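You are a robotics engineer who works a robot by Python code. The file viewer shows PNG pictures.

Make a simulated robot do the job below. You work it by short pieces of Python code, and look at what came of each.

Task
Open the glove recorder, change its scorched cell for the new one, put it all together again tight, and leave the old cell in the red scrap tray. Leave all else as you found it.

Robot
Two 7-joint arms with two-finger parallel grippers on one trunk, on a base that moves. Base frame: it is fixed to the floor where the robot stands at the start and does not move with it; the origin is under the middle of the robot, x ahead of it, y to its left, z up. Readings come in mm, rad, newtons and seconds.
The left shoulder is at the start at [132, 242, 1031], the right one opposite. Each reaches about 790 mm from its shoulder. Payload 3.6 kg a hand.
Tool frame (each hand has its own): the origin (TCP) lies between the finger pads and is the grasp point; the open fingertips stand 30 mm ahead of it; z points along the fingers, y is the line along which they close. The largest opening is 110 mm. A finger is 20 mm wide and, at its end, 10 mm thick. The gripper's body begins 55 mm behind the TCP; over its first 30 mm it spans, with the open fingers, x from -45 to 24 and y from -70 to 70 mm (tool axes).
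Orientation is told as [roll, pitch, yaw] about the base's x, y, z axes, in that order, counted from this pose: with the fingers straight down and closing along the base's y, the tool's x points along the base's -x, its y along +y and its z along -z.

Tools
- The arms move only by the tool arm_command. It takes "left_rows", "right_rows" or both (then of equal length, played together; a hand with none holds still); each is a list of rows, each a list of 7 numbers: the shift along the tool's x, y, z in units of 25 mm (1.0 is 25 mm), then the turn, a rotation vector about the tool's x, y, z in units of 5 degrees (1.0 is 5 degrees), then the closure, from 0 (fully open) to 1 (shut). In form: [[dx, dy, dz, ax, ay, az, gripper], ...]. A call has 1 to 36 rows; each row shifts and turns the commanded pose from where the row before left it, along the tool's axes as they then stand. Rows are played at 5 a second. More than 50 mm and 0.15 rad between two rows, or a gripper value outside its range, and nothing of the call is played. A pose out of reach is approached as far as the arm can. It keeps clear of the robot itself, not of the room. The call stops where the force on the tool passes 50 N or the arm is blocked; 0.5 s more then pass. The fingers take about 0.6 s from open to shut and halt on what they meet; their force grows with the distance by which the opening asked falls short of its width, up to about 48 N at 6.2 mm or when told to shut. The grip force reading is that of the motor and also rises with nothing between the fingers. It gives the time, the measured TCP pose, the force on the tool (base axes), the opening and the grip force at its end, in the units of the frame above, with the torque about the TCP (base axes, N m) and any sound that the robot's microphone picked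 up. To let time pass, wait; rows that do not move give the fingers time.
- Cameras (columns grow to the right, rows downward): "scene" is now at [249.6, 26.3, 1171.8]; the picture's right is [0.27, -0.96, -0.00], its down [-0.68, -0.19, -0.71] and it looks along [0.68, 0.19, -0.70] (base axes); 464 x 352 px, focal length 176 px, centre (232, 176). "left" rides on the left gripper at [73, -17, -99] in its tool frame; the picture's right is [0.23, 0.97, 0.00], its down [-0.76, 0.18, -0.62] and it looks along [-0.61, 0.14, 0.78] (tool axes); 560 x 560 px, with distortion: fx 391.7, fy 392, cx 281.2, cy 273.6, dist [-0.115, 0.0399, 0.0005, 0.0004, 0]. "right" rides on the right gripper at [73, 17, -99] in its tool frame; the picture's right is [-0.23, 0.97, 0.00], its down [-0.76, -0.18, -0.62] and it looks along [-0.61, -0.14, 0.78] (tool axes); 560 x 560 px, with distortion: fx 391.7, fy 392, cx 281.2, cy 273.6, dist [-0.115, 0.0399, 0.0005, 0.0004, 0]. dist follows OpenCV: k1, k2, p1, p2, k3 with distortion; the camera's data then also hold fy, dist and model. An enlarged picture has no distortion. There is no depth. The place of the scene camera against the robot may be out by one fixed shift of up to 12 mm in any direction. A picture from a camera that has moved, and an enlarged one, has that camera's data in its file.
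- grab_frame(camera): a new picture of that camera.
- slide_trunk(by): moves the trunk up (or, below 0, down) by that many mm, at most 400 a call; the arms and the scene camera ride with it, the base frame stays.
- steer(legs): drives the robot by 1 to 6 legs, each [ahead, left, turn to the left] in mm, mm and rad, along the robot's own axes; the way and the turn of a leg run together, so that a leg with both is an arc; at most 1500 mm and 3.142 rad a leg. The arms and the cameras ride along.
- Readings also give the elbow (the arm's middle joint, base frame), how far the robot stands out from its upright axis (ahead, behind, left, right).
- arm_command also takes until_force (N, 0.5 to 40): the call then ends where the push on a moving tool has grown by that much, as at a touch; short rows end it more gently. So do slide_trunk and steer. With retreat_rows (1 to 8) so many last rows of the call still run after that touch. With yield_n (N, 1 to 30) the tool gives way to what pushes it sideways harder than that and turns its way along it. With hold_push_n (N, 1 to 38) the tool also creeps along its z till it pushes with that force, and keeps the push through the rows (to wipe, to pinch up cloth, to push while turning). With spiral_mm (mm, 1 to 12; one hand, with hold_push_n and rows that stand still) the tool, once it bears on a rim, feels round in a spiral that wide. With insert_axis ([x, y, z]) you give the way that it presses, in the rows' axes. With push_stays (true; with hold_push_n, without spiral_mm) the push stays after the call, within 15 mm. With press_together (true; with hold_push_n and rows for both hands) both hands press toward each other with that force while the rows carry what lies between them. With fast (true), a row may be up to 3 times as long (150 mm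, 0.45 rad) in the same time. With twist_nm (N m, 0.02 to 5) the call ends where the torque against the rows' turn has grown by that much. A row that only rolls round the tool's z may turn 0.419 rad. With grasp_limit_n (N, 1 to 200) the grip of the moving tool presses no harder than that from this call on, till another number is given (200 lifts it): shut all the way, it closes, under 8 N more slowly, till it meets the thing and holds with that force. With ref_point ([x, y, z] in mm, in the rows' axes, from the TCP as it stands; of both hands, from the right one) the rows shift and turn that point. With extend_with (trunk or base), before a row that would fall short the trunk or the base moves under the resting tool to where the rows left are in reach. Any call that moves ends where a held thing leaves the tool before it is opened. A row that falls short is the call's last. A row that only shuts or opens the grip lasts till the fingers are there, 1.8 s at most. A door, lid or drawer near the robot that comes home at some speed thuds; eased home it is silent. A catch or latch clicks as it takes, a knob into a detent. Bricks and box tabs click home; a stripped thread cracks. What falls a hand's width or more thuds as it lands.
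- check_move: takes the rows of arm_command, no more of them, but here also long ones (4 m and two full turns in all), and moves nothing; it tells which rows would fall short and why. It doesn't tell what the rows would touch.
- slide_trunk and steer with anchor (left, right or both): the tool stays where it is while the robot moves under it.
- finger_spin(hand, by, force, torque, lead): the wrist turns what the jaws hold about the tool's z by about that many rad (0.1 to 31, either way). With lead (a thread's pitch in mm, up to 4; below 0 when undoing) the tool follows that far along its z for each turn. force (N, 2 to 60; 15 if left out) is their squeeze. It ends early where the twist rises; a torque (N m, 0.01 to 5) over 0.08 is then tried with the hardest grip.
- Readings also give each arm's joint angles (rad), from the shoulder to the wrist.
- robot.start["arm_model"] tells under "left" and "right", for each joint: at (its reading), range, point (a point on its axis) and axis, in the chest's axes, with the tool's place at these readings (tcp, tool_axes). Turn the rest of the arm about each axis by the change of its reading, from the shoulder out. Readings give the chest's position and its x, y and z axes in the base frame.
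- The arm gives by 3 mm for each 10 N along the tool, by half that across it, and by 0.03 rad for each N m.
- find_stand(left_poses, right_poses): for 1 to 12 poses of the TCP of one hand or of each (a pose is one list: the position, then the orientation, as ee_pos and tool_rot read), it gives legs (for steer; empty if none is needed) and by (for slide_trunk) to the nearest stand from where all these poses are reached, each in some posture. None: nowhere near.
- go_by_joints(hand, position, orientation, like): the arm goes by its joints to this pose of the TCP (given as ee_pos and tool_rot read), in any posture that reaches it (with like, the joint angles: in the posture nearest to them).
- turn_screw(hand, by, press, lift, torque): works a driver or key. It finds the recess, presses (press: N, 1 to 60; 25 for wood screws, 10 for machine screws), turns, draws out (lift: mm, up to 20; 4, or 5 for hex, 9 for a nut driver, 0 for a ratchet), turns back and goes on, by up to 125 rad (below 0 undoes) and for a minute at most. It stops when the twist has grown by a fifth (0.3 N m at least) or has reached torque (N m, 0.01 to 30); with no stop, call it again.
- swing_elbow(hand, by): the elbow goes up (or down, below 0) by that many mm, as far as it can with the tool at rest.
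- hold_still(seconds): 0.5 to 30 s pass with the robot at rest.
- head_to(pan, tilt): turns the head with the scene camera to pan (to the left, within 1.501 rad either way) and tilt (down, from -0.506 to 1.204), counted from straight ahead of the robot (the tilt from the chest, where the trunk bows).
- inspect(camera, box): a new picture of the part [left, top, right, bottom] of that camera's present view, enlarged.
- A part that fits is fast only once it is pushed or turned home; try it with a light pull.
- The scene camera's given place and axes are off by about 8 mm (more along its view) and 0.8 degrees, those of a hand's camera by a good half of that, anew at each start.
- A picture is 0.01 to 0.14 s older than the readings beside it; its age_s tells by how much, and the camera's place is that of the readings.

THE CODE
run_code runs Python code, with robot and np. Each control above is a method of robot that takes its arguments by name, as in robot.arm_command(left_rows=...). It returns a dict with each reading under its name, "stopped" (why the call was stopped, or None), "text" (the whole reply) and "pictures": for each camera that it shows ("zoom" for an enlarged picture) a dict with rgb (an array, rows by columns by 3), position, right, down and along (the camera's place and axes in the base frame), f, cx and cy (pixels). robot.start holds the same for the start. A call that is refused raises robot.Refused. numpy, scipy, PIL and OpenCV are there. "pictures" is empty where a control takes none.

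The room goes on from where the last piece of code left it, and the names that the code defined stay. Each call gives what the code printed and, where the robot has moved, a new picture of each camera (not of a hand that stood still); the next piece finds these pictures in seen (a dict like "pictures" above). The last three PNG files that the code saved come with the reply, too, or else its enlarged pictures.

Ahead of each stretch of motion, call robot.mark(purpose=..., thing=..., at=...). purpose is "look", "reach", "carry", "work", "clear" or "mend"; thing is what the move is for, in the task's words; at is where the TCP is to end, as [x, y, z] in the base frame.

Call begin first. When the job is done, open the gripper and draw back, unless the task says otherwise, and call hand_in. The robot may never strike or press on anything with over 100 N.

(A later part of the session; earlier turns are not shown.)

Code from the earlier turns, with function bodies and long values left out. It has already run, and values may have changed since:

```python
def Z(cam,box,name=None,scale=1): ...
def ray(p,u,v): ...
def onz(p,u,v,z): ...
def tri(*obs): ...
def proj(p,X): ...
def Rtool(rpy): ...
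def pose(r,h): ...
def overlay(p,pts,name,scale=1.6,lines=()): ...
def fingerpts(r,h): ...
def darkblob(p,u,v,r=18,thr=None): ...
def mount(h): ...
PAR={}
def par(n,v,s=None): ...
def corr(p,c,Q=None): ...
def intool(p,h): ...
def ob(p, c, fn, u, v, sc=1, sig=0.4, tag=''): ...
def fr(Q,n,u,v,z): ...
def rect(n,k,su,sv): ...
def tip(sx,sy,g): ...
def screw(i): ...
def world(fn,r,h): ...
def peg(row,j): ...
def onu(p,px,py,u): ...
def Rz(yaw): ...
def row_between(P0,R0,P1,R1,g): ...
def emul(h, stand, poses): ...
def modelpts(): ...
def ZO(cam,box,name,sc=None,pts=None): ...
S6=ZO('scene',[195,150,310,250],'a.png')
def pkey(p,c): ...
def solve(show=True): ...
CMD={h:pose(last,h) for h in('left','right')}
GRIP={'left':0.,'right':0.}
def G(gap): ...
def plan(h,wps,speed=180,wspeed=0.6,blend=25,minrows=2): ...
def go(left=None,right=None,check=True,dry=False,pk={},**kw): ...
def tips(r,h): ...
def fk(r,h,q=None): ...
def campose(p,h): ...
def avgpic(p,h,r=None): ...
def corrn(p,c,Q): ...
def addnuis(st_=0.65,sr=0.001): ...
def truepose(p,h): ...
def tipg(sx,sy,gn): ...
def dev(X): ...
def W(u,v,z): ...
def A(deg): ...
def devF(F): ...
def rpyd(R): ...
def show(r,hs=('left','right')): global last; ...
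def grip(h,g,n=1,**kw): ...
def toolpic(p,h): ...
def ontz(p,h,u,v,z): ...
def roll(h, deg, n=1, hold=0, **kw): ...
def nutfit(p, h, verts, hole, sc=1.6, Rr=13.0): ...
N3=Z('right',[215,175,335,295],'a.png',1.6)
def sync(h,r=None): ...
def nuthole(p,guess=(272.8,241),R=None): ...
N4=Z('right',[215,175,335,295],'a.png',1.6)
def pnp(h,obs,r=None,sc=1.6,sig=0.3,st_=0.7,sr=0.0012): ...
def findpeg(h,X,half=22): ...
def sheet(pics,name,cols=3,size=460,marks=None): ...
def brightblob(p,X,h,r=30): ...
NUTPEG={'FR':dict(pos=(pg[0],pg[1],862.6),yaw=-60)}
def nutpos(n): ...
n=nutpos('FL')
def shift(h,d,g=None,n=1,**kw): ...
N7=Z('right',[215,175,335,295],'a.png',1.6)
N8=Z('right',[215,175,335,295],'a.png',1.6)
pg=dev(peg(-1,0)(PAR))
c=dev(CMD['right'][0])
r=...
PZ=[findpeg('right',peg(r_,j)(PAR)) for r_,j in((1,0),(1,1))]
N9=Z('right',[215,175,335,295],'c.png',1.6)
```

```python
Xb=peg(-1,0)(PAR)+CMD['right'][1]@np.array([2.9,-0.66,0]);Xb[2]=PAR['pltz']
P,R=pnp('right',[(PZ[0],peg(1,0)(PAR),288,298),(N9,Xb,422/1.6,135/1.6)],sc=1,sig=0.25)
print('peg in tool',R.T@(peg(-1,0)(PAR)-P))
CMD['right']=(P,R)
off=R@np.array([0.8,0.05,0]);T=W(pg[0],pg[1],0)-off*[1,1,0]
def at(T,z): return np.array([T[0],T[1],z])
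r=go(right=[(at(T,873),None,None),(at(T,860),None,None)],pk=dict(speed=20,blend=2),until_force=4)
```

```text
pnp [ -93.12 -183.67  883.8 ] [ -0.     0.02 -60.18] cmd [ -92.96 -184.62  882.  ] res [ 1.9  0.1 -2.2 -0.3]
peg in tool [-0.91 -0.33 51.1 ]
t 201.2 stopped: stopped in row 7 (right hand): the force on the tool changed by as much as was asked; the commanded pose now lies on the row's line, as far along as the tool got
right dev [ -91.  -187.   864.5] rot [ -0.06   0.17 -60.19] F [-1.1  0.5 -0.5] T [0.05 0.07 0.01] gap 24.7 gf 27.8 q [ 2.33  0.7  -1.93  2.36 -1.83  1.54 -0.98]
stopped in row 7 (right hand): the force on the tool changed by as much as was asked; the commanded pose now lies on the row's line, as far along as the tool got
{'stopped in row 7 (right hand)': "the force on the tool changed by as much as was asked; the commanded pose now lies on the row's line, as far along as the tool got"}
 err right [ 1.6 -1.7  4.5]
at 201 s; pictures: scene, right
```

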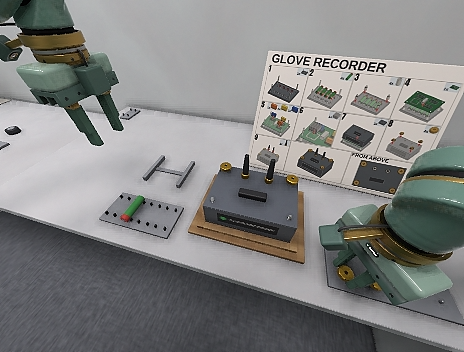

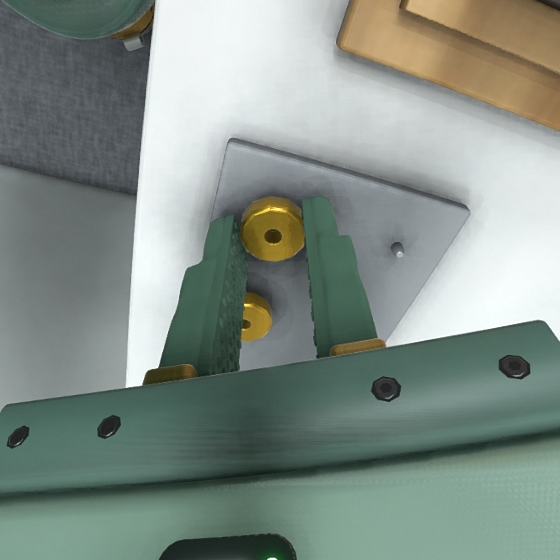

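```python
Td=dev(T);NUTPEG['FL']=dict(pos=(pg[0],pg[1],864),yaw=-60)
CMD['right']=(at(T,864.0),CMD['right'][1])
robot.mark(purpose='clear',thing='front left nut',at=list(at(T,900)))
r=grip('right',G(38))
n=nutpos('BR');print(n)
robot.mark(purpose='reach',thing='back right nut of the glove recorder',at=list(W(n[0],n[1],929.5)))
r=go(right=[(at(T,905),None,None),(W(-30,-150,965),A(-85),None),(W(n[0],n[1],972),A(-118),None),(W(n[0],n[1],950),A(-120),None),(W(n[0],n[1],929.5),A(-120),None)],pk=dict(blend=15,speed=150))
N6=Z('right',[215,175,335,295],'a.png',1.6)
print(dev(campose(N6,'right')[0]),rpyd(campose(N6,'right')[1]))
```

```text
t 201.8 stopped: None
right dev [ -90.8 -187.8  866. ] rot [ -0.06   0.17 -60.19] F [ 0.3  0.9 -0.1] T [ 0.01 -0.01 -0.01] gap 37.8 gf 0.1 q [ 2.33  0.71 -1.93  2.35 -1.83  1.54 -0.99]
left_mean force: [-0.27, 0.21, -0.02] | right_mean force: [-0.32, 0.6, -0.44]
{'left_mean force': [-0.27, 0.21, -0.02], 'right_mean force': [-0.32, 0.6, -0.44]}
[ 45.94 -73.94 909.27]
t 204.7 stopped: None
right dev [ 45.6 -75.  931.2] rot [   0.06   -0.11 -119.72] F [-0.9  0.3 -0.3] T [ 0.   -0.03  0.  ] gap 37.8 gf 0.0 q [ 2.32  0.26 -1.83  1.59 -1.68  1.72 -0.34]
 err right [-0.3 -1.1  1.7]
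[ 45.39 -75.05 929.99] [   0.04   -0.23 -119.62]
at 205 s; pictures: scene, right, a.png
```

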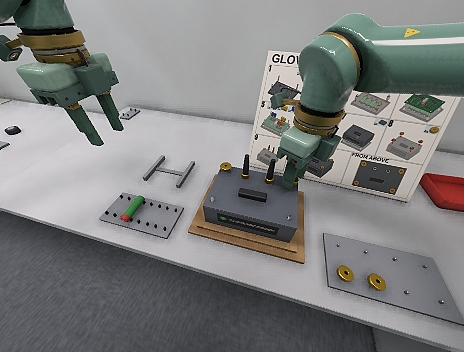

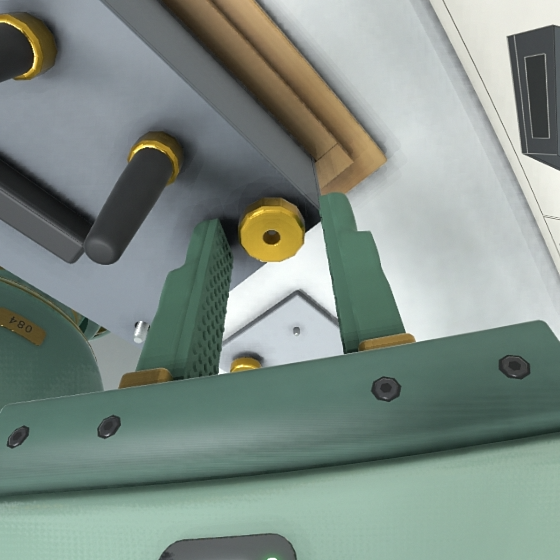

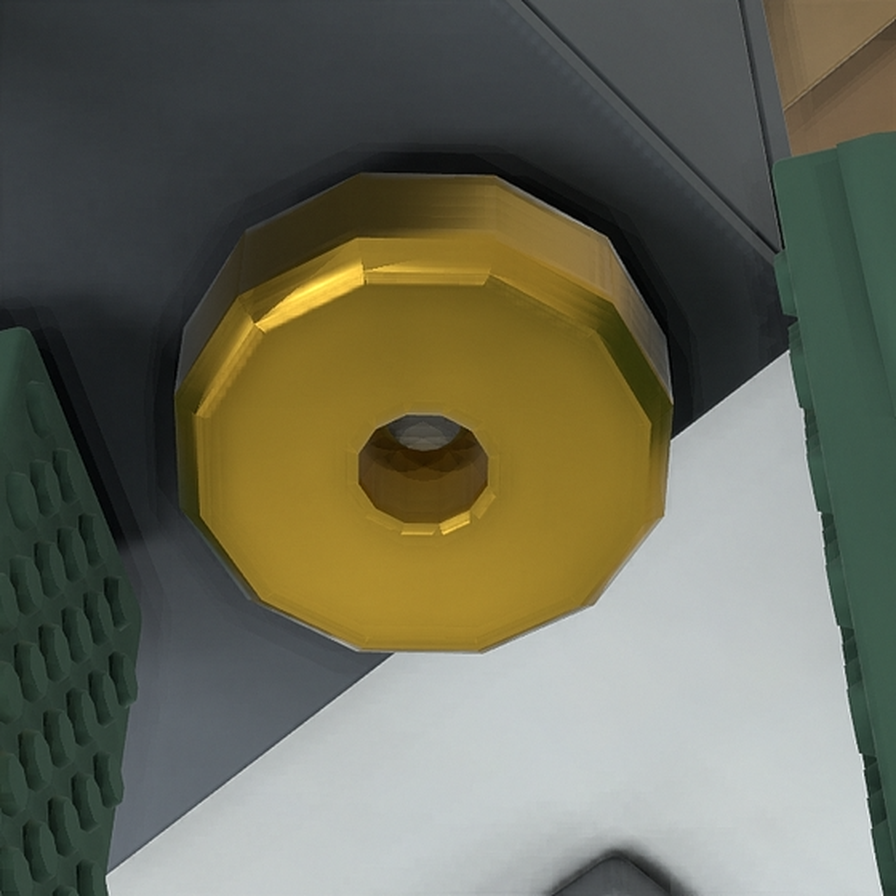

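```python
nutfit(N6,'right',[(358,237),(498,239),(242,293),(611,300),(358,651),(482,653),(250,599),(592,604)],(423,469))
cc=ontz(N6,'right',423/1.6,469/1.6,21.7);print(cc)
r=shift('right',[cc[0],cc[1],1.0],G(33))
robot.mark(purpose='work',thing='back right nut of the glove recorder',at=list(W(n[0],n[1],940)))
r=robot.finger_spin(hand='right',by=-25,force=20,torque=0.3,lead=-1.0);show(r,['right'])
if r['stopped'] is None:
    r=robot.finger_spin(hand='right',by=-12,force=20,lead=-1.0);show(r,['right'])
N8=Z('right',[215,175,335,295],'a.png',1.6)
sync('right');GRIP['right']=1.0
```

```text
centre in tool [ 0.38 -0.73 23.45] radii [13.31 13.39 13.22 13.31 12.69 12.67 12.72 12.69] angles [ 0.69  0.17  2.08 28.51  0.49 29.91  0.74 29.28]
[ 1.49 -0.42 21.7 ]
t 205.3 stopped: None
right dev [ 45.  -73.7 930.2] rot [   0.06   -0.11 -119.72] F [-0.1  0.1 -0.4] T [ 0.02 -0.    0.01] gap 32.6 gf 0.1 q [ 2.31  0.26 -1.83  1.58 -1.68  1.72 -0.34]
t 276.4 stopped: None
right dev [ 46.5 -73.6 933.7] rot [-0.06  0.57 10.34] F [-1.  -1.2  0.7] T [0.02 0.02 0.03] gap 38.5 gf 0.0 q [ 2.33  0.25 -1.85  1.57 -1.66  1.72 -2.62]
left_mean force: [-0.04, 0.24, -0.33] | right_mean force: [-0.01, 0.24, -0.13] | fingers rolled: -17.977 | strokes: 7
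{'left_mean force': [-0.04, 0.24, -0.33], 'right_mean force': [-0.01, 0.24, -0.13], 'fingers rolled': -17.977, 'strokes': 7}
t 292.2 stopped: it has come off its thread and is still held
right dev [ 46.1 -74.2 940.3] rot [ 0.    0.63 10.34] F [ 0.3  0.6 -1. ] T [-0.01  0.01  0.01] gap 23.5 gf 18.3 q [ 2.34  0.25 -1.85  1.56 -1.65  1.73 -2.64]
fingers rolled: -3.142 | strokes: 2 | stopped: it has come off its thread and is still held
{'fingers rolled': -3.142, 'strokes': 2}
sync right [ 46.6  -74.38 939.43] [ 0.03  0.56 10.41]
at 292 s; pictures: scene, right, a.png
```

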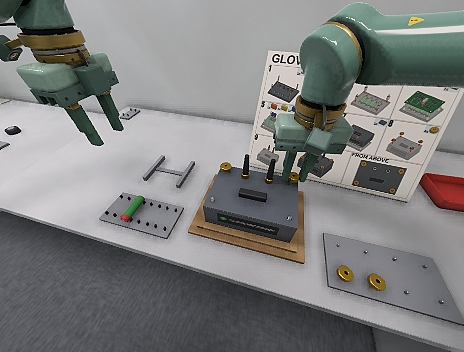

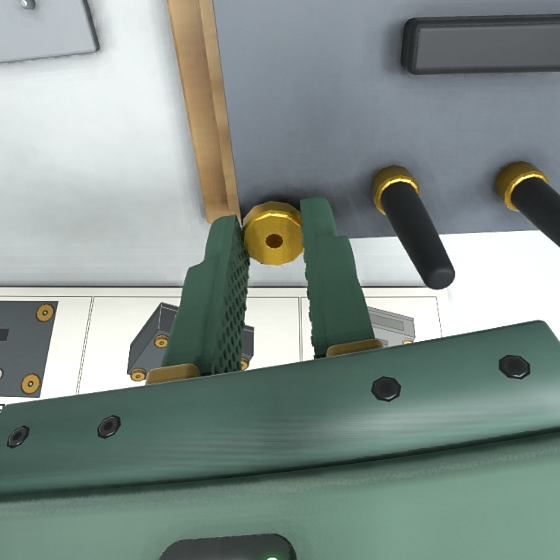

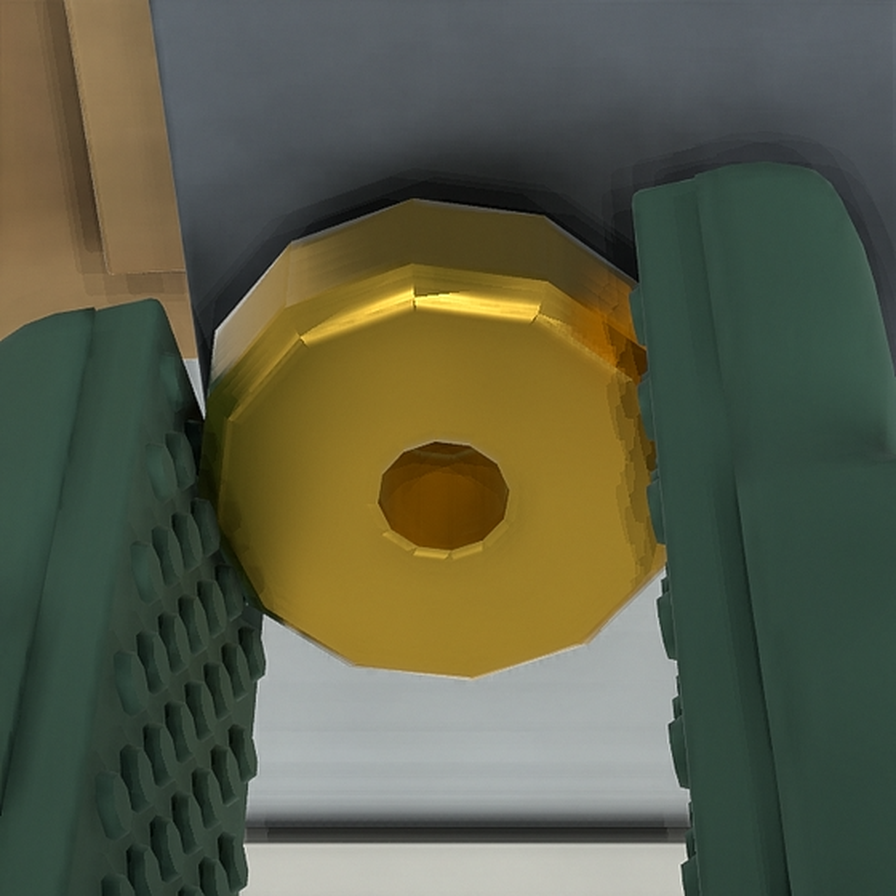

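```python
nutfit(N8,'right',[(413,263),(285,304),(548,281),(472,680),(355,665),(585,644)],(444,495))
pg=dev(peg(1,1)(PAR))
robot.mark(purpose='carry',thing='back right nut to the peg plate',at=list(W(pg[0],pg[1],863)))
c=dev(CMD['right'][0])
r=go(right=[(W(c[0],c[1],968),None,None),(W(0,-170,955),A(-30),None),(W(pg[0],pg[1],915),A(-60),None),(W(pg[0],pg[1],883),None,None)],pk=dict(blend=15))
R7=ZO('right',[100,20,500,400],'a.png')
N9=Z('right',[215,175,335,295],'c.png',1.6)
```

```text
centre in tool [-1.98 -0.22 24.3 ] radii [13.3  13.43 13.27 12.71 12.59 12.69] angles [7.57 8.18 6.91 7.26 6.85 7.14]
t 295.2 stopped: None
right dev [ -37.9 -233.6  884.6] rot [  0.17   0.06 -59.96] F [ 0.5 -1.2 -0.8] T [0.01 0.01 0.03] gap 23.2 gf 27.8 q [ 2.33  0.85 -1.92  2.2  -1.85  1.67 -1.32]
 err right [-0.9  0.8  1.6]
at 295 s; pictures: scene, right, a.png, c.png
```

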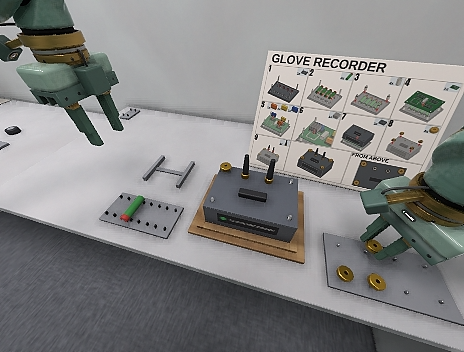

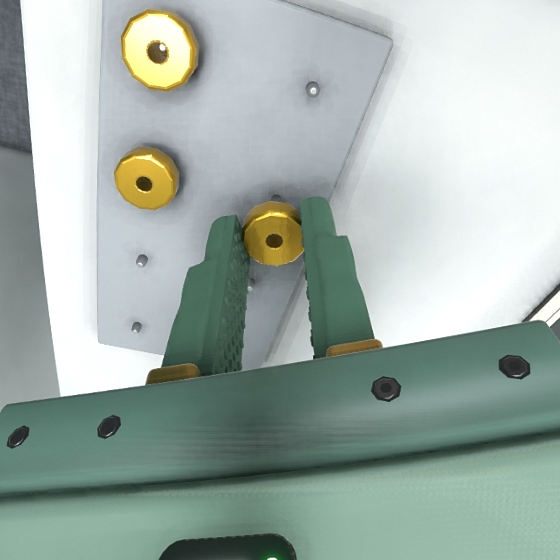

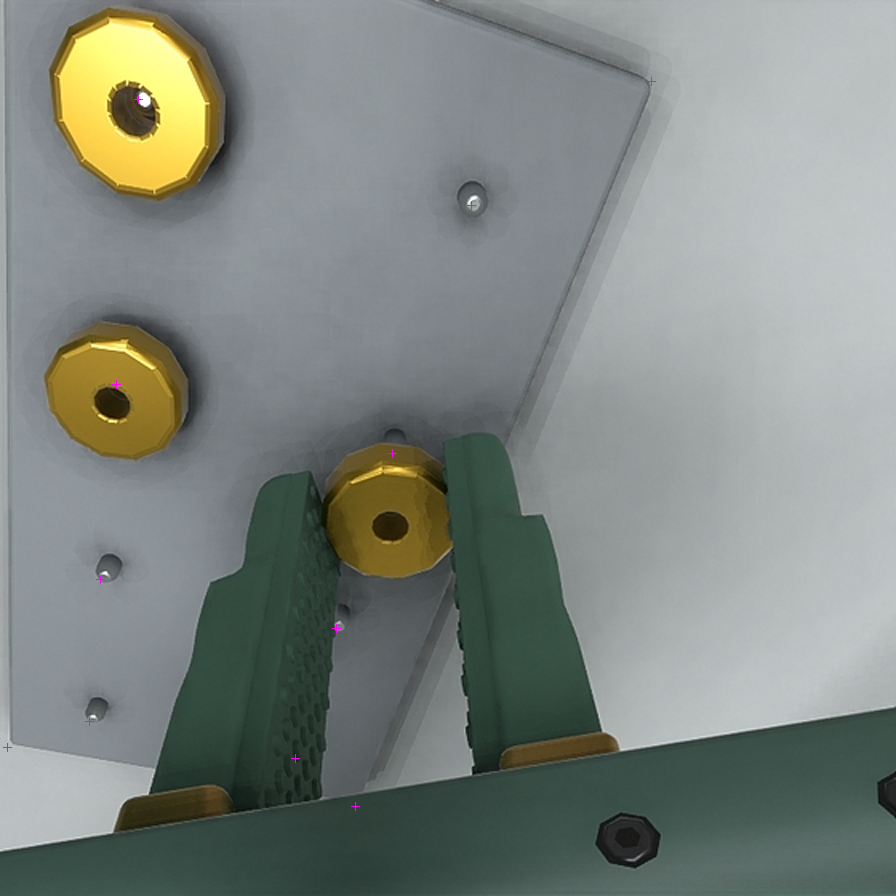

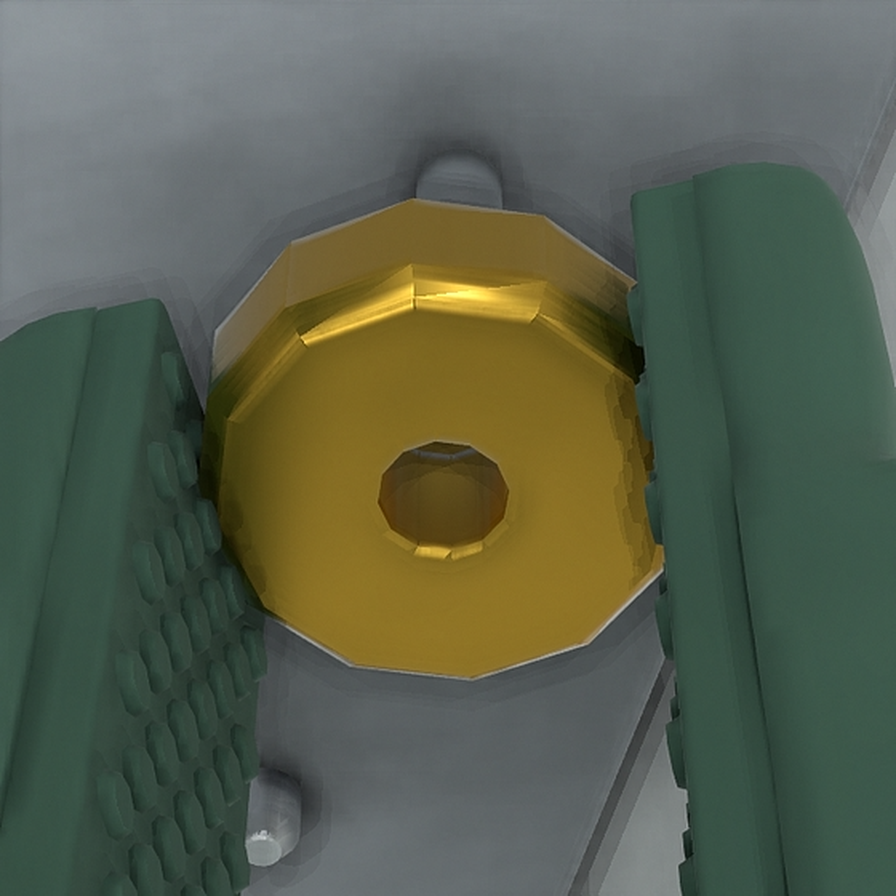

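```python
P,R=pnp('right',[(R7,peg(-1,0)(PAR),145,100),(R7,peg(1,0)(PAR),473,204),(R7,peg(-1,2)(PAR),104.5,577),(R7,peg(-1,3)(PAR),93,718),(N9,peg(1,2)(PAR),263,851)],sig=0.25)
print('peg in tool',R.T@(peg(1,1)(PAR)-P))
q=toolpic(R7,'right')
for nm,u,v in(('FL',134,111),('FR',112,403)):
    o,d_=ray(q,u/1.6,v/1.6);o=P+R@o;d_=R@d_
    print(nm,[dev(o+d_*(z-o[2])/d_[2]) for z in(840,841,842)])
CMD['right']=(P,R)
T=W(pg[0],pg[1],0)-(R@np.array([-0.9,0.05,0]))*[1,1,0]
r=go(right=[(at(T,873),None,None),(at(T,860),None,None)],pk=dict(speed=20,blend=2),until_force=4)
print(dev(campose(r['pictures']['right'],'right')[0]),dev(T))
```

```text
pnp [ -38.62 -233.24  884.32] [  0.23   0.05 -60.04] cmd [ -37.05 -234.42  883.  ] res [-1.  -0.4  1.2  1.3  0.6 -0.6 -0.   1.4 -0.8 -1.8]
peg in tool [-1.84  0.56 51.62]
FL [array([ -92.8 , -185.13,  840.  ]), array([ -92.57, -184.92,  841.  ]), array([ -92.35, -184.71,  842.  ])]
FR [array([ -92.66, -235.38,  840.  ]), array([ -92.43, -234.83,  841.  ]), array([ -92.21, -234.27,  842.  ])]
t 297.4 stopped: stopped in row 8 (right hand): the force on the tool changed by as much as was asked; the commanded pose now lies on the row's line, as far along as the tool got
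right dev [ -36.4 -234.8  864.6] rot [ -0.4   -0.17 -59.85] F [-0.6 -0.2  0.6] T [ 0.02  0.02 -0.01] gap 23.2 gf 27.2 q [ 2.28  0.84 -1.94  2.19 -1.88  1.64 -1.3 ]
stopped in row 8 (right hand): the force on the tool changed by as much as was asked; the commanded pose now lies on the row's line, as far along as the tool got
{'stopped in row 8 (right hand)': "the force on the tool changed by as much as was asked; the commanded pose now lies on the row's line, as far along as the tool got"}
 err right [ 1.1 -1.1  4.6]
Traceback (most recent call last):
  File "code42", line 11, in <module>
    print(dev(campose(r['pictures']['right'],'right')[0]),dev(T))
                      ~~~~~~~~~~~~~^^^^^^^^^
KeyError: 'right'
at 297 s; pictures: scene, right
```

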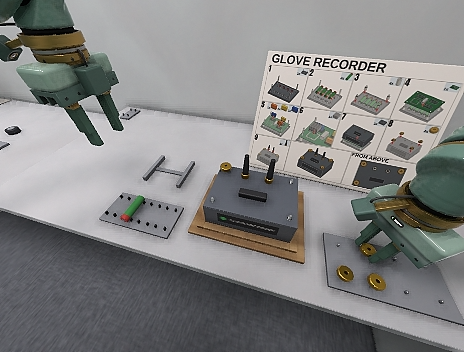

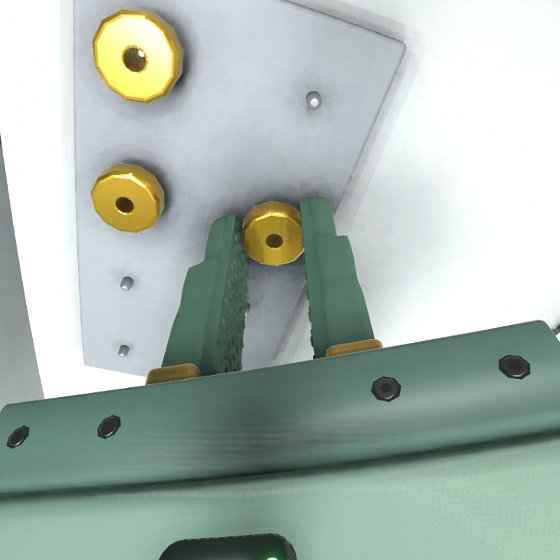

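```python
NUTPEG['BR']=dict(pos=(pg[0],pg[1],864),yaw=-60)
CMD['right']=(at(T,864.0),Rtool([np.radians(-0.3),np.radians(-0.1),A(-59.9)]))
robot.mark(purpose='clear',thing='back right nut',at=list(at(T,900)))
r=grip('right',G(38))
n=nutpos('BL');print(n)
robot.mark(purpose='reach',thing='back left nut of the glove recorder',at=list(W(n[0],n[1],929.5)))
r=go(right=[(at(T,910),None,None),(W(-5,-115,1008),A(-85),None),(W(n[0],n[1],1010),A(-115),None),(W(n[0],n[1],960),A(-115),None),(W(n[0],n[1],929.8),A(-115),None)],pk=dict(blend=15,speed=160))
N6=Z('right',[215,175,335,295],'a.png',1.6)
print(dev(campose(N6,'right')[0]),rpyd(campose(N6,'right')[1]))
```

```text
t 297.9 stopped: None
right dev [ -36.7 -235.2  863.5] rot [ -0.52  -0.17 -59.85] F [ 0.4 -1.  -0.2] T [-0.02  0.01  0.02] gap 38.1 gf 0.0 q [ 2.28  0.84 -1.94  2.19 -1.89  1.64 -1.3 ]
left_mean force: [-0.12, -0.01, 0.14] | right_mean force: [-0.42, -0.07, -0.01]
{'left_mean force': [-0.12, -0.01, 0.14], 'right_mean force': [-0.42, -0.07, -0.01]}
[ 46.02  73.89 909.27]
t 301.5 stopped: None
right dev [ 47.7  72.7 930. ] rot [   0.06    0.   -114.79] F [-0.4  0.7  0.5] T [ 0.01 -0.02 -0.02] gap 38.1 gf 0.0 q [ 2.24 -0.21 -1.77  1.06 -1.71  1.82 -0.48]
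 err right [ 1.6 -1.2  0.2]
[ 48.07  72.22 929.79] [   0.07   -0.16 -114.83]
at 301 s; pictures: scene, right, a.png
```

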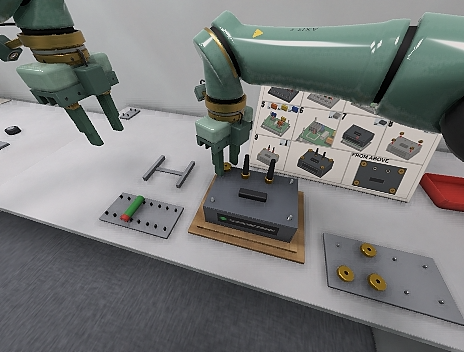

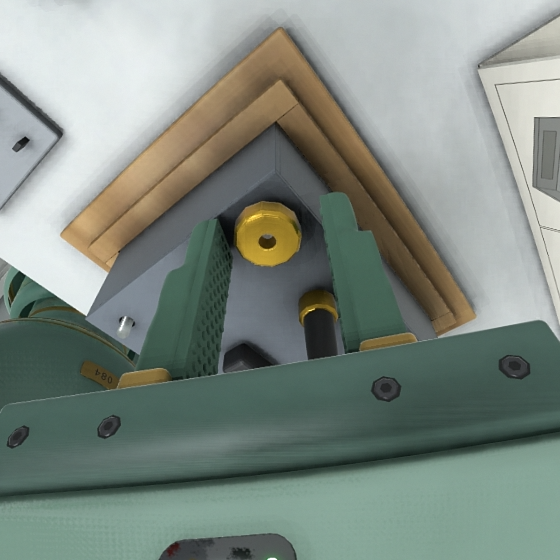

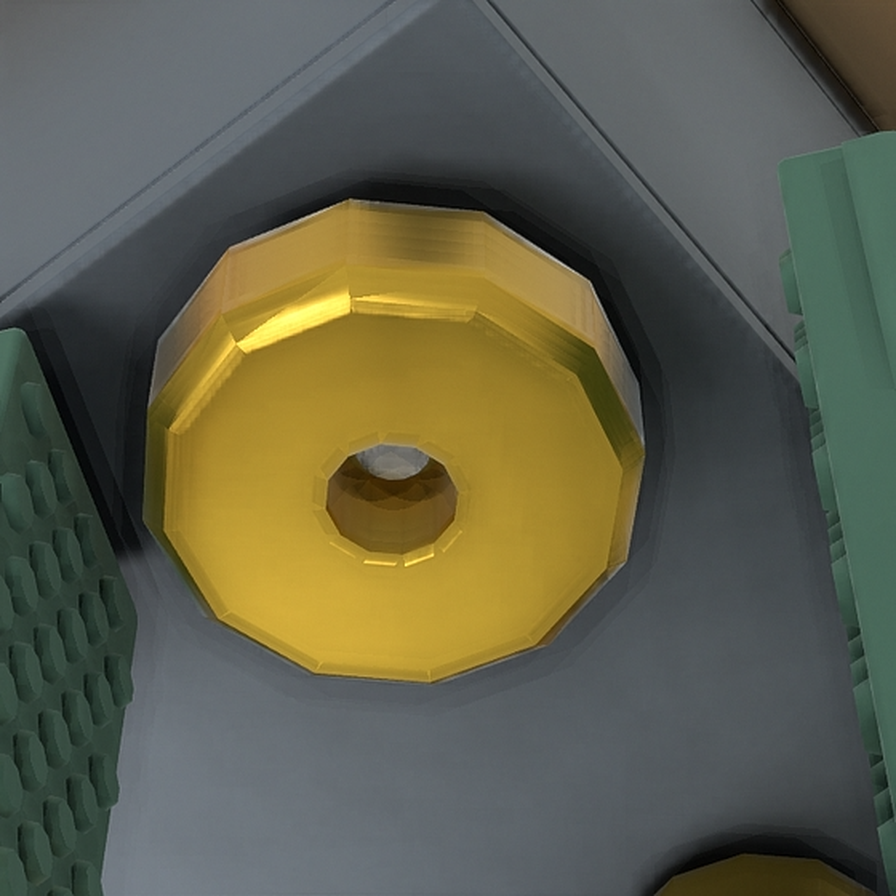

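```python
nutfit(N6,'right',[(347,265),(485,273),(222,313),(597,345),(314,676),(430,684),(213,617),(546,646)],(392,499))
cc=ontz(N6,'right',392/1.6,499/1.6,21.0);print(cc)
r=shift('right',[cc[0],cc[1],0.6],G(33))
robot.mark(purpose='work',thing='back left nut of the glove recorder',at=list(W(n[0],n[1],940)))
r=robot.finger_spin(hand='right',by=-25,force=20,torque=0.3,lead=-1.0);show(r,['right'])
if r['stopped'] is None:
    r=robot.finger_spin(hand='right',by=-12,force=20,lead=-1.0);show(r,['right'])
N8=Z('right',[215,175,335,295],'a.png',1.6)
sync('right');GRIP['right']=1.0
```

```text
centre in tool [-0.25 -2.51 22.25] radii [13.27 13.54 13.26 13.42 12.69 12.58 12.48 12.75] angles [5.32 4.2  5.93 3.66 4.16 5.51 4.2  4.78]
[ 0.56 -2.27 21.  ]
t 302.2 stopped: None
right dev [ 44.7  74.2 930. ] rot [   0.     -0.06 -115.31] F [ 0.3 -0.1 -0.3] T [ 0.05 -0.03 -0.02] gap 33.5 gf 0.0 q [ 2.24 -0.22 -1.77  1.07 -1.71  1.82 -0.47]
t 373.3 stopped: None
right dev [ 46.2  73.9 933.5] rot [-0.06 -0.17  4.84] F [0.4 0.4 0.9] T [ 0.02 -0.01  0.  ] gap 37.4 gf 0.0 q [ 2.3  -0.23 -1.86  1.06 -1.58  1.76 -2.56]
left_mean force: [-0.12, -0.26, -0.01] | right_mean force: [0.22, 0.11, -0.06] | fingers rolled: -17.802 | strokes: 7
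{'left_mean force': [-0.12, -0.26, -0.01], 'right_mean force': [0.22, 0.11, -0.06], 'fingers rolled': -17.802, 'strokes': 7}
t 389.7 stopped: it has come off its thread and is still held
right dev [ 46.5  73.9 937.7] rot [-0.34  0.29  4.84] F [-0.5 -0.4  0.8] T [ 0.01 -0.01 -0.02] gap 23.5 gf 18.0 q [ 2.31 -0.24 -1.86  1.04 -1.57  1.78 -2.59]
fingers rolled: -3.142 | strokes: 2 | stopped: it has come off its thread and is still held
{'fingers rolled': -3.142, 'strokes': 2}
sync right [ 46.74  73.57 938.12] [-0.3   0.24  4.86]
at 390 s; pictures: scene, right, a.png
```

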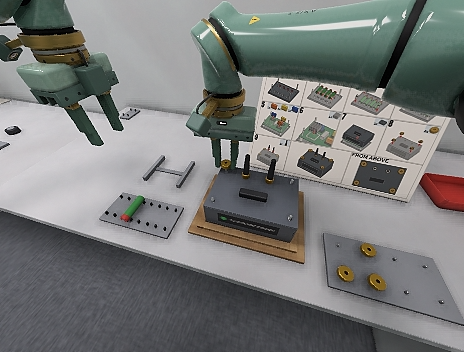

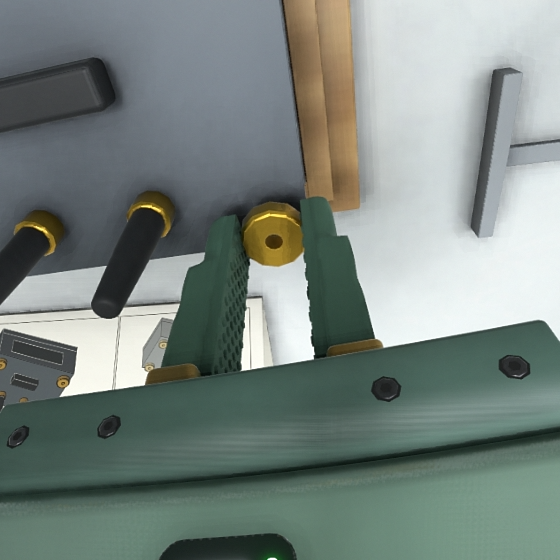

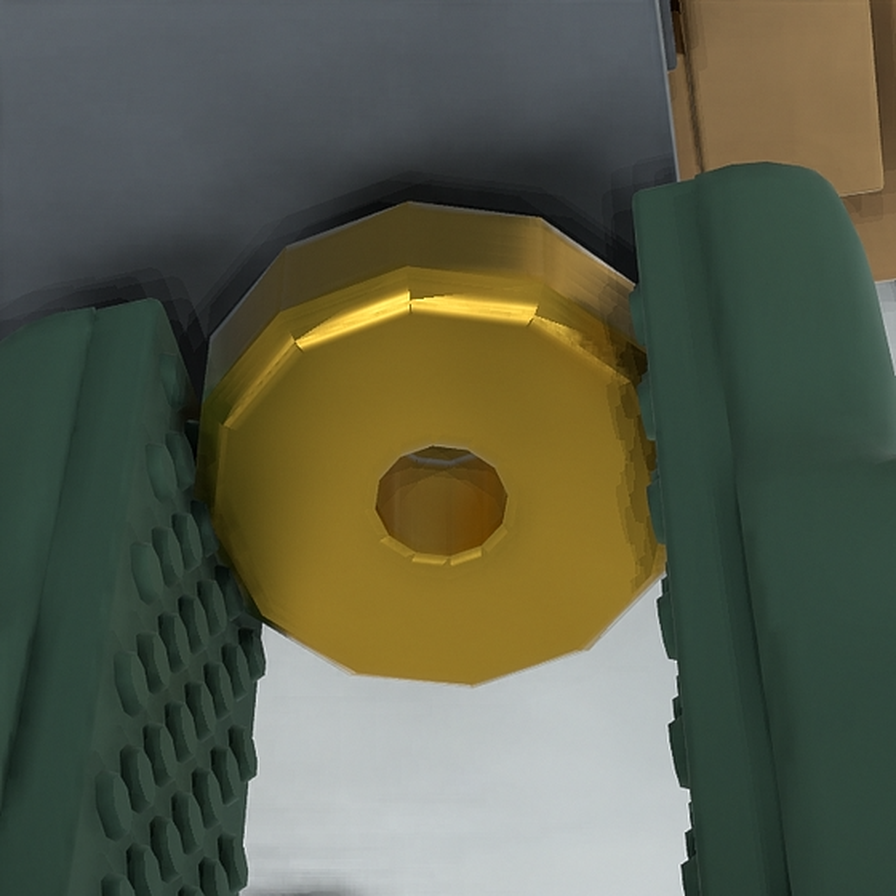

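```python
pg=dev(peg(1,0)(PAR))
robot.mark(purpose='carry',thing='back left nut to the peg plate',at=list(W(pg[0],pg[1],863)))
c=dev(CMD['right'][0])
r=go(right=[(W(c[0],c[1],1012),None,None),(W(-15,-120,1010),A(-45),None),(W(pg[0],pg[1],935),A(-60),None),(W(pg[0],pg[1],884),None,None)],pk=dict(blend=15))
R7=ZO('right',[80,20,480,400],'a.png')
N9=Z('right',[215,175,335,295],'c.png',1.6)
```

```text
t 393.2 stopped: None
right dev [ -38.3 -184.3  884.7] rot [  0.     0.06 -59.96] F [ 0.2  0.7 -0.5] T [ 0.02  0.04 -0.06] gap 23.1 gf 28.7 q [ 2.37  0.66 -1.96  2.15 -1.75  1.56 -1.18]
 err right [-1.2  0.2  0.7]
at 393 s; pictures: scene, right, a.png, c.png
```

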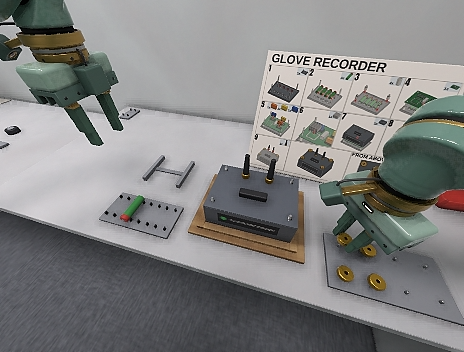

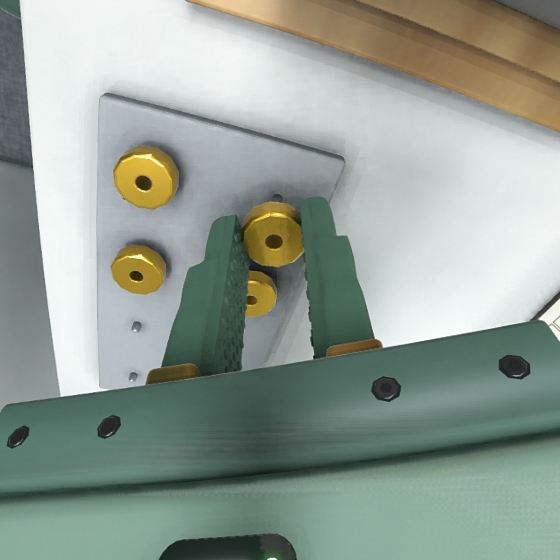

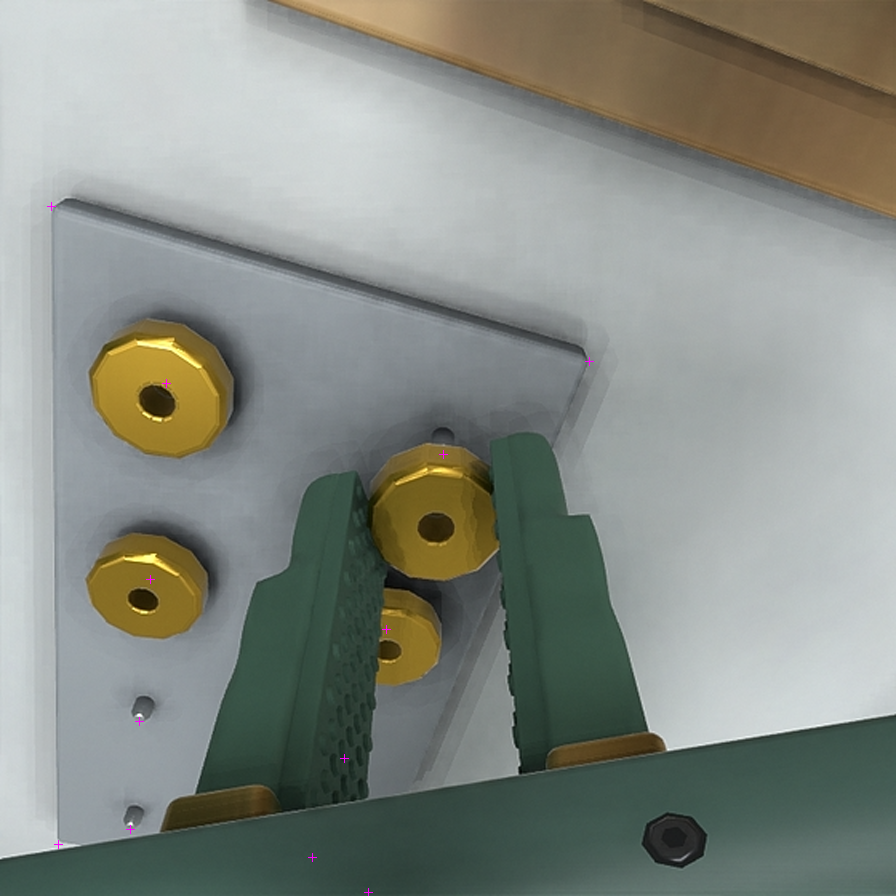

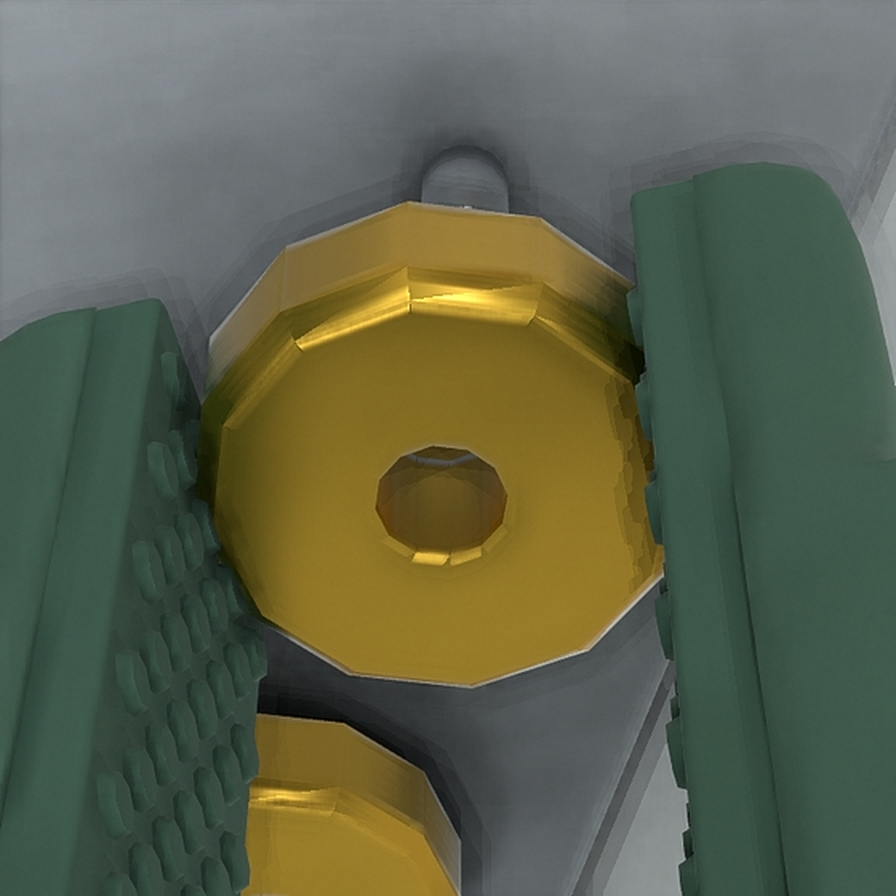

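```python
def nutonpeg(r_,j): return at(peg(r_,j)(PAR),841.0)
Xb=peg(1,0)(PAR)+CMD['right'][1]@np.array([2.9,-0.66,0]);Xb[2]=PAR['pltz']
Rc=CMD['right'][1]
P,R=pnp('right',[(R7,nutonpeg(-1,0),157.5,402),(R7,nutonpeg(-1,1),143,599),(R7,peg(-1,2)(PAR),138.5,718),(R7,peg(-1,3)(PAR),130,826),(N9,Xb,464,148)],sig=0.3)
print('peg in tool',R.T@(peg(1,0)(PAR)-P))
CMD['right']=(P,Rc)
T=W(pg[0],pg[1],0)-(R@np.array([-0.7,0.05,0]))*[1,1,0]
r=go(right=[(at(T,873),None,None),(at(T,859),None,None)],pk=dict(speed=20,blend=2),until_force=4)
```

```text
pnp [ -39.36 -183.91  882.58] [ -0.11  -0.13 -59.78] cmd [ -37.11 -184.55  884.  ] res [ 1.9 -2.4 -0.7  1.1  2.7  1.7  0.9  1.6 -4.5 -0.9]
peg in tool [-1.57  1.72 49.88]
t 395.4 stopped: stopped in row 8 (right hand): the force on the tool changed by as much as was asked; the commanded pose now lies on the row's line, as far along as the tool got
right dev [ -35.8 -184.3  862. ] rot [ -0.11   0.06 -59.96] F [-1.7 -1.   0.2] T [-0.03  0.08  0.  ] gap 23.1 gf 27.9 q [ 2.33  0.65 -1.98  2.15 -1.79  1.52 -1.15]
stopped in row 8 (right hand): the force on the tool changed by as much as was asked; the commanded pose now lies on the row's line, as far along as the tool got
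{'stopped in row 8 (right hand)': "the force on the tool changed by as much as was asked; the commanded pose now lies on the row's line, as far along as the tool got"}
 err right [ 1.7 -0.3  3. ]
at 395 s; pictures: scene, right
```

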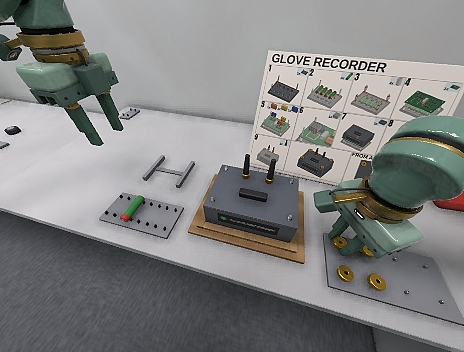

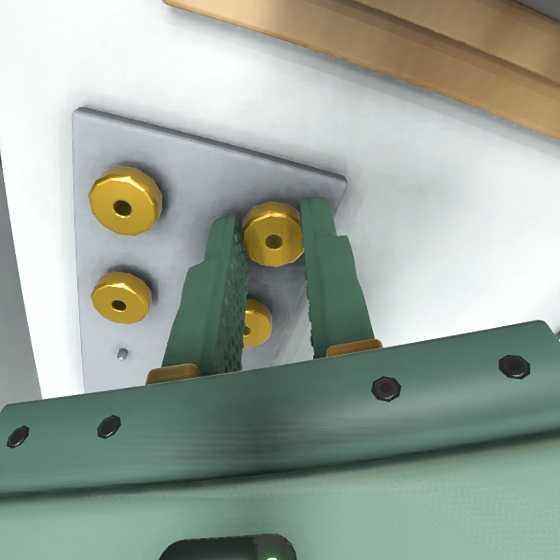

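```python
NUTPEG['BL']=dict(pos=(pg[0],pg[1],862.5),yaw=-60)
CMD['right']=(at(T,862.3),Rc)
robot.mark(purpose='clear',thing='back left nut',at=list(W(-40,-260,990)))
r=grip('right',G(38))
robot.mark(purpose='reach',thing='cover of the glove recorder',at=list(W(-15,0,927)))
r=go(right=[(at(T,915),None,None),(W(-40,-260,990),A(-20),None)],left=[(W(-12,150,1008),None,None),(W(-15,10,1000),None,G(36)),(W(-15,0,962),None,None)],pk=dict(blend=15))
L5=ZO('left',[130,100,430,400],'a.png')
S11=ZO('scene',[195,150,310,250],'b.png')
```

```text
t 395.7 stopped: None
right dev [ -37.1 -184.1  863.5] rot [ -0.11   0.   -60.13] F [ 0.1 -0.4 -0.3] T [-0.    0.03 -0.02] gap 38.0 gf 0.0 q [ 2.33  0.65 -1.98  2.15 -1.79  1.52 -1.15]
left_mean force: [-0.17, -0.04, -0.35] | right_mean force: [-0.64, -0.96, -0.72]
{'left_mean force': [-0.17, -0.04, -0.35], 'right_mean force': [-0.64, -0.96, -0.72]}
t 398.3 stopped: None
left dev [-17.6  -2.4 961.3] rot [ -0.23   0.23 -90.04] F [0.2 1.  0.5] T [-0.04  0.04  0.01] gap 36.9 gf 0.1 q [ 2.26  0.36 -1.6   1.82  2.56 -1.94  0.52]
right dev [ -38.7 -260.3  991. ] rot [  0.17  -0.06 -20.08] F [0.5 0.  0.8] T [ 0.02 -0.01  0.  ] gap 38.0 gf 0.0 q [ 2.66  0.88 -1.96  2.09 -1.65  1.87 -2.28]
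 err left [-2.6 -2.4 -0.7]
 err right [ 1.3 -0.3  1. ]
at 398 s; pictures: scene, right, left, a.png, b.png
```

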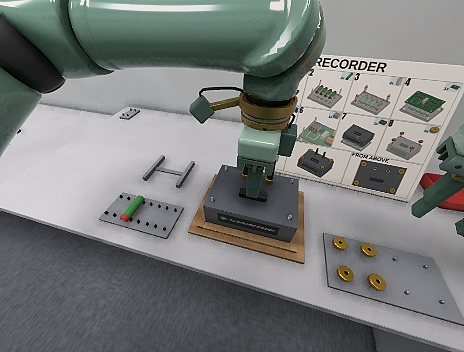

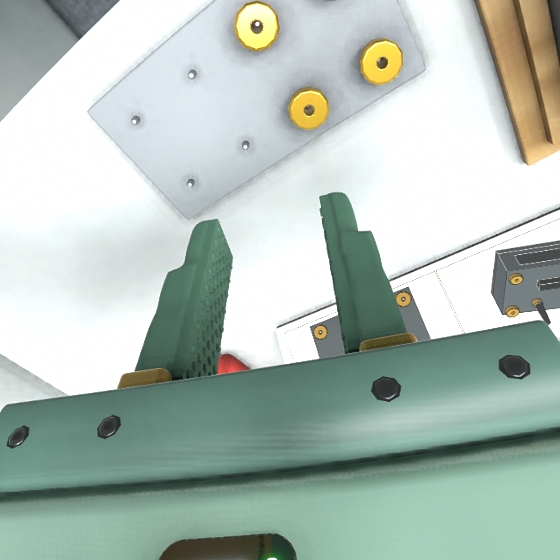

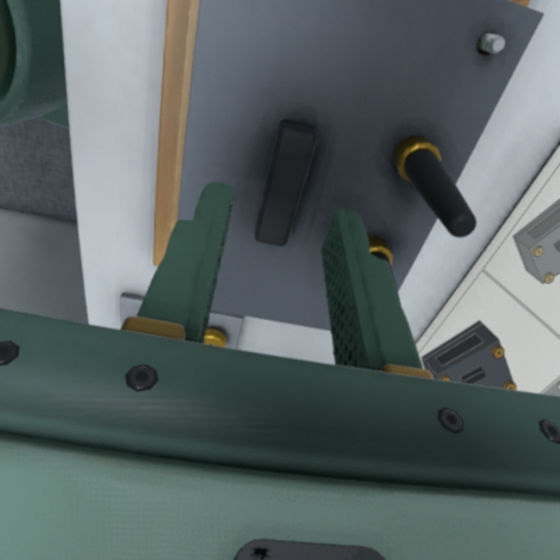

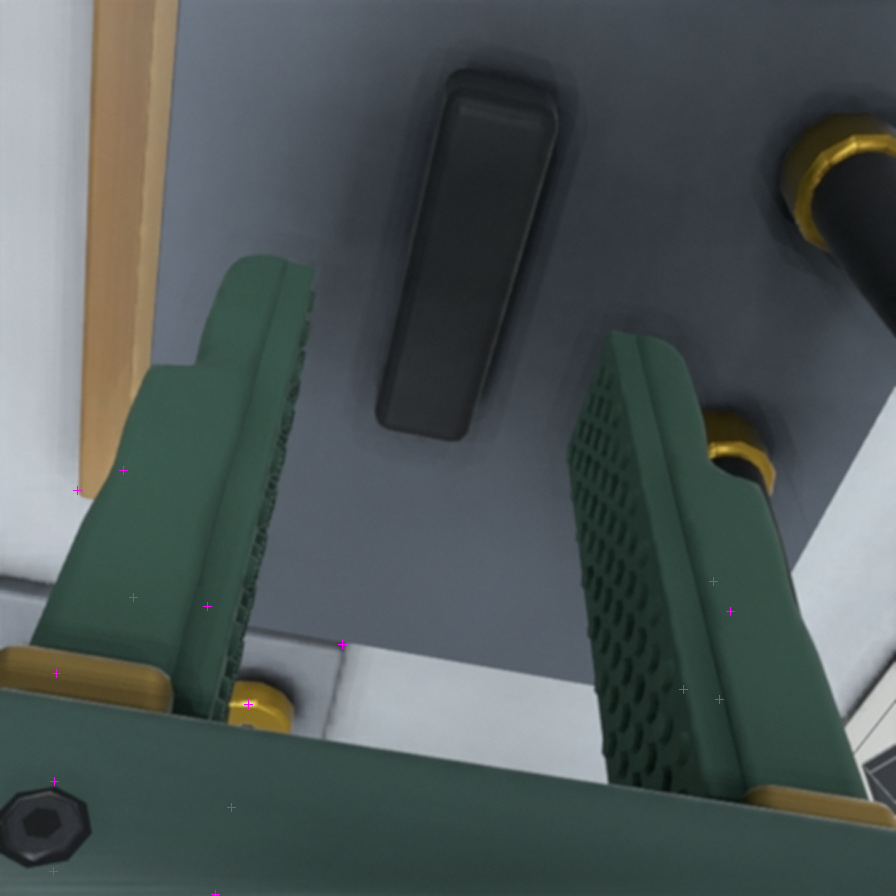

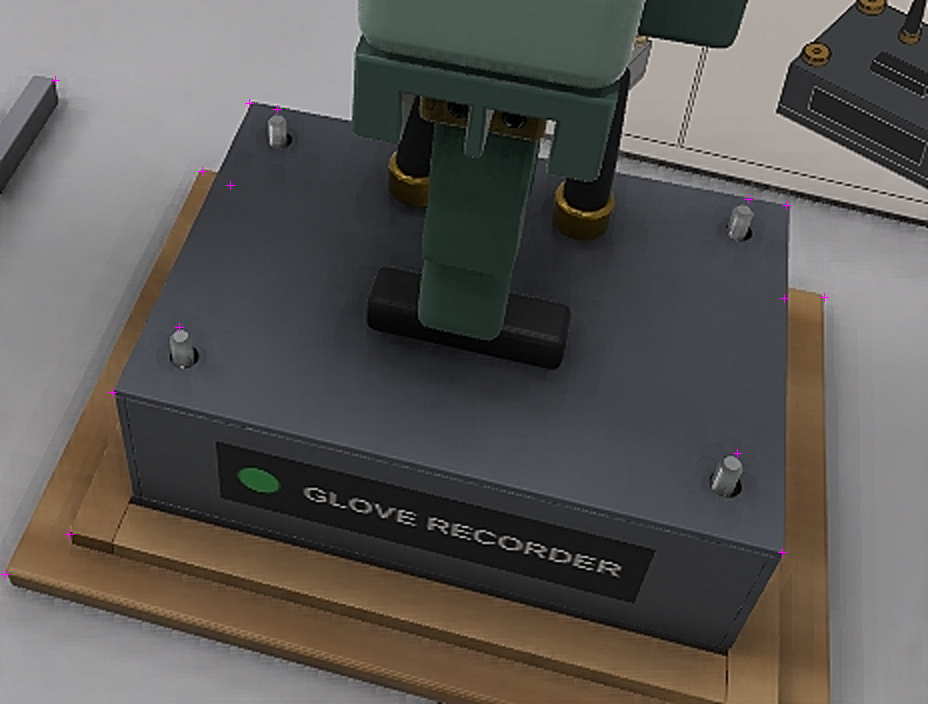

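```python
q=corr(avgpic(L5,'left'),'left');print(dev(campose(L5,'left')[0]))
for z in(907,908.5):
    print(z,[dev(onz(q,u/1.6,v/1.6,z)).round(1).tolist() for u,v in((449,93),(559,110),(374,427),(466,442))])
print('base',[dev(onz(q,u/1.6,v/1.6,895)).round(1).tolist() for u,v in((450,66),(556,86))])
s=corr(S11,'scene')
for z in(905,906):
    print(z,[dev(onz(s,u/2,v/2,z)).round(1).tolist() for u,v in((277,119),(180,335),(744,210),(732,463))])
print('holes',[dev(onz(s,u/2,v/2,895)).round(1).tolist() for u,v in((280,139),(184,356),(739,231),(726,485))])
print('cov',[dev(onz(s,u/2,v/2,895)).round(1).tolist() for u,v in((251,101),(115,393),(790,205),(782,552))])
s6=corr(S6,'scene');print('cov before',[dev(onz(s6,u/2,v/2,895)).round(1).tolist() for u,v in((116,393),(781,551))])
L6=Z('left',[440,0,560,100],'a.png',1.6)
R9=ZO('right',[80,0,440,230],'b.png')
```

```text
[-17.01  -1.23 962.19]
907 [[-23.7, 24.6, 907.0], [-8.8, 25.8, 907.0], [-23.6, -30.1, 907.0], [-8.4, -29.4, 907.0]]
908.5 [[-23.8, 25.0, 908.5], [-9.0, 26.2, 908.5], [-23.7, -29.1, 908.5], [-8.6, -28.4, 908.5]]
base [[-23.7, 24.6, 895.0], [-8.3, 25.4, 895.0]]
905 [[46.1, 74.0, 905.0], [-45.5, 74.2, 905.0], [45.5, -73.9, 905.0], [-46.1, -73.8, 905.0]]
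906 [[45.1, 73.6, 906.0], [-46.2, 73.9, 906.0], [44.5, -73.7, 906.0], [-46.8, -73.5, 906.0]]
holes [[47.5, 73.5, 895.0], [-45.0, 74.0, 895.0], [46.3, -74.8, 895.0], [-46.2, -74.6, 895.0]]
cov [[63.0, 88.5, 895.0], [-61.9, 87.9, 895.0], [62.2, -89.9, 895.0], [-61.8, -88.8, 895.0]]
cov before [[-61.8, 88.6, 895.0], [-61.4, -88.7, 895.0]]
at 398 s; pictures: a.png, b.png
```

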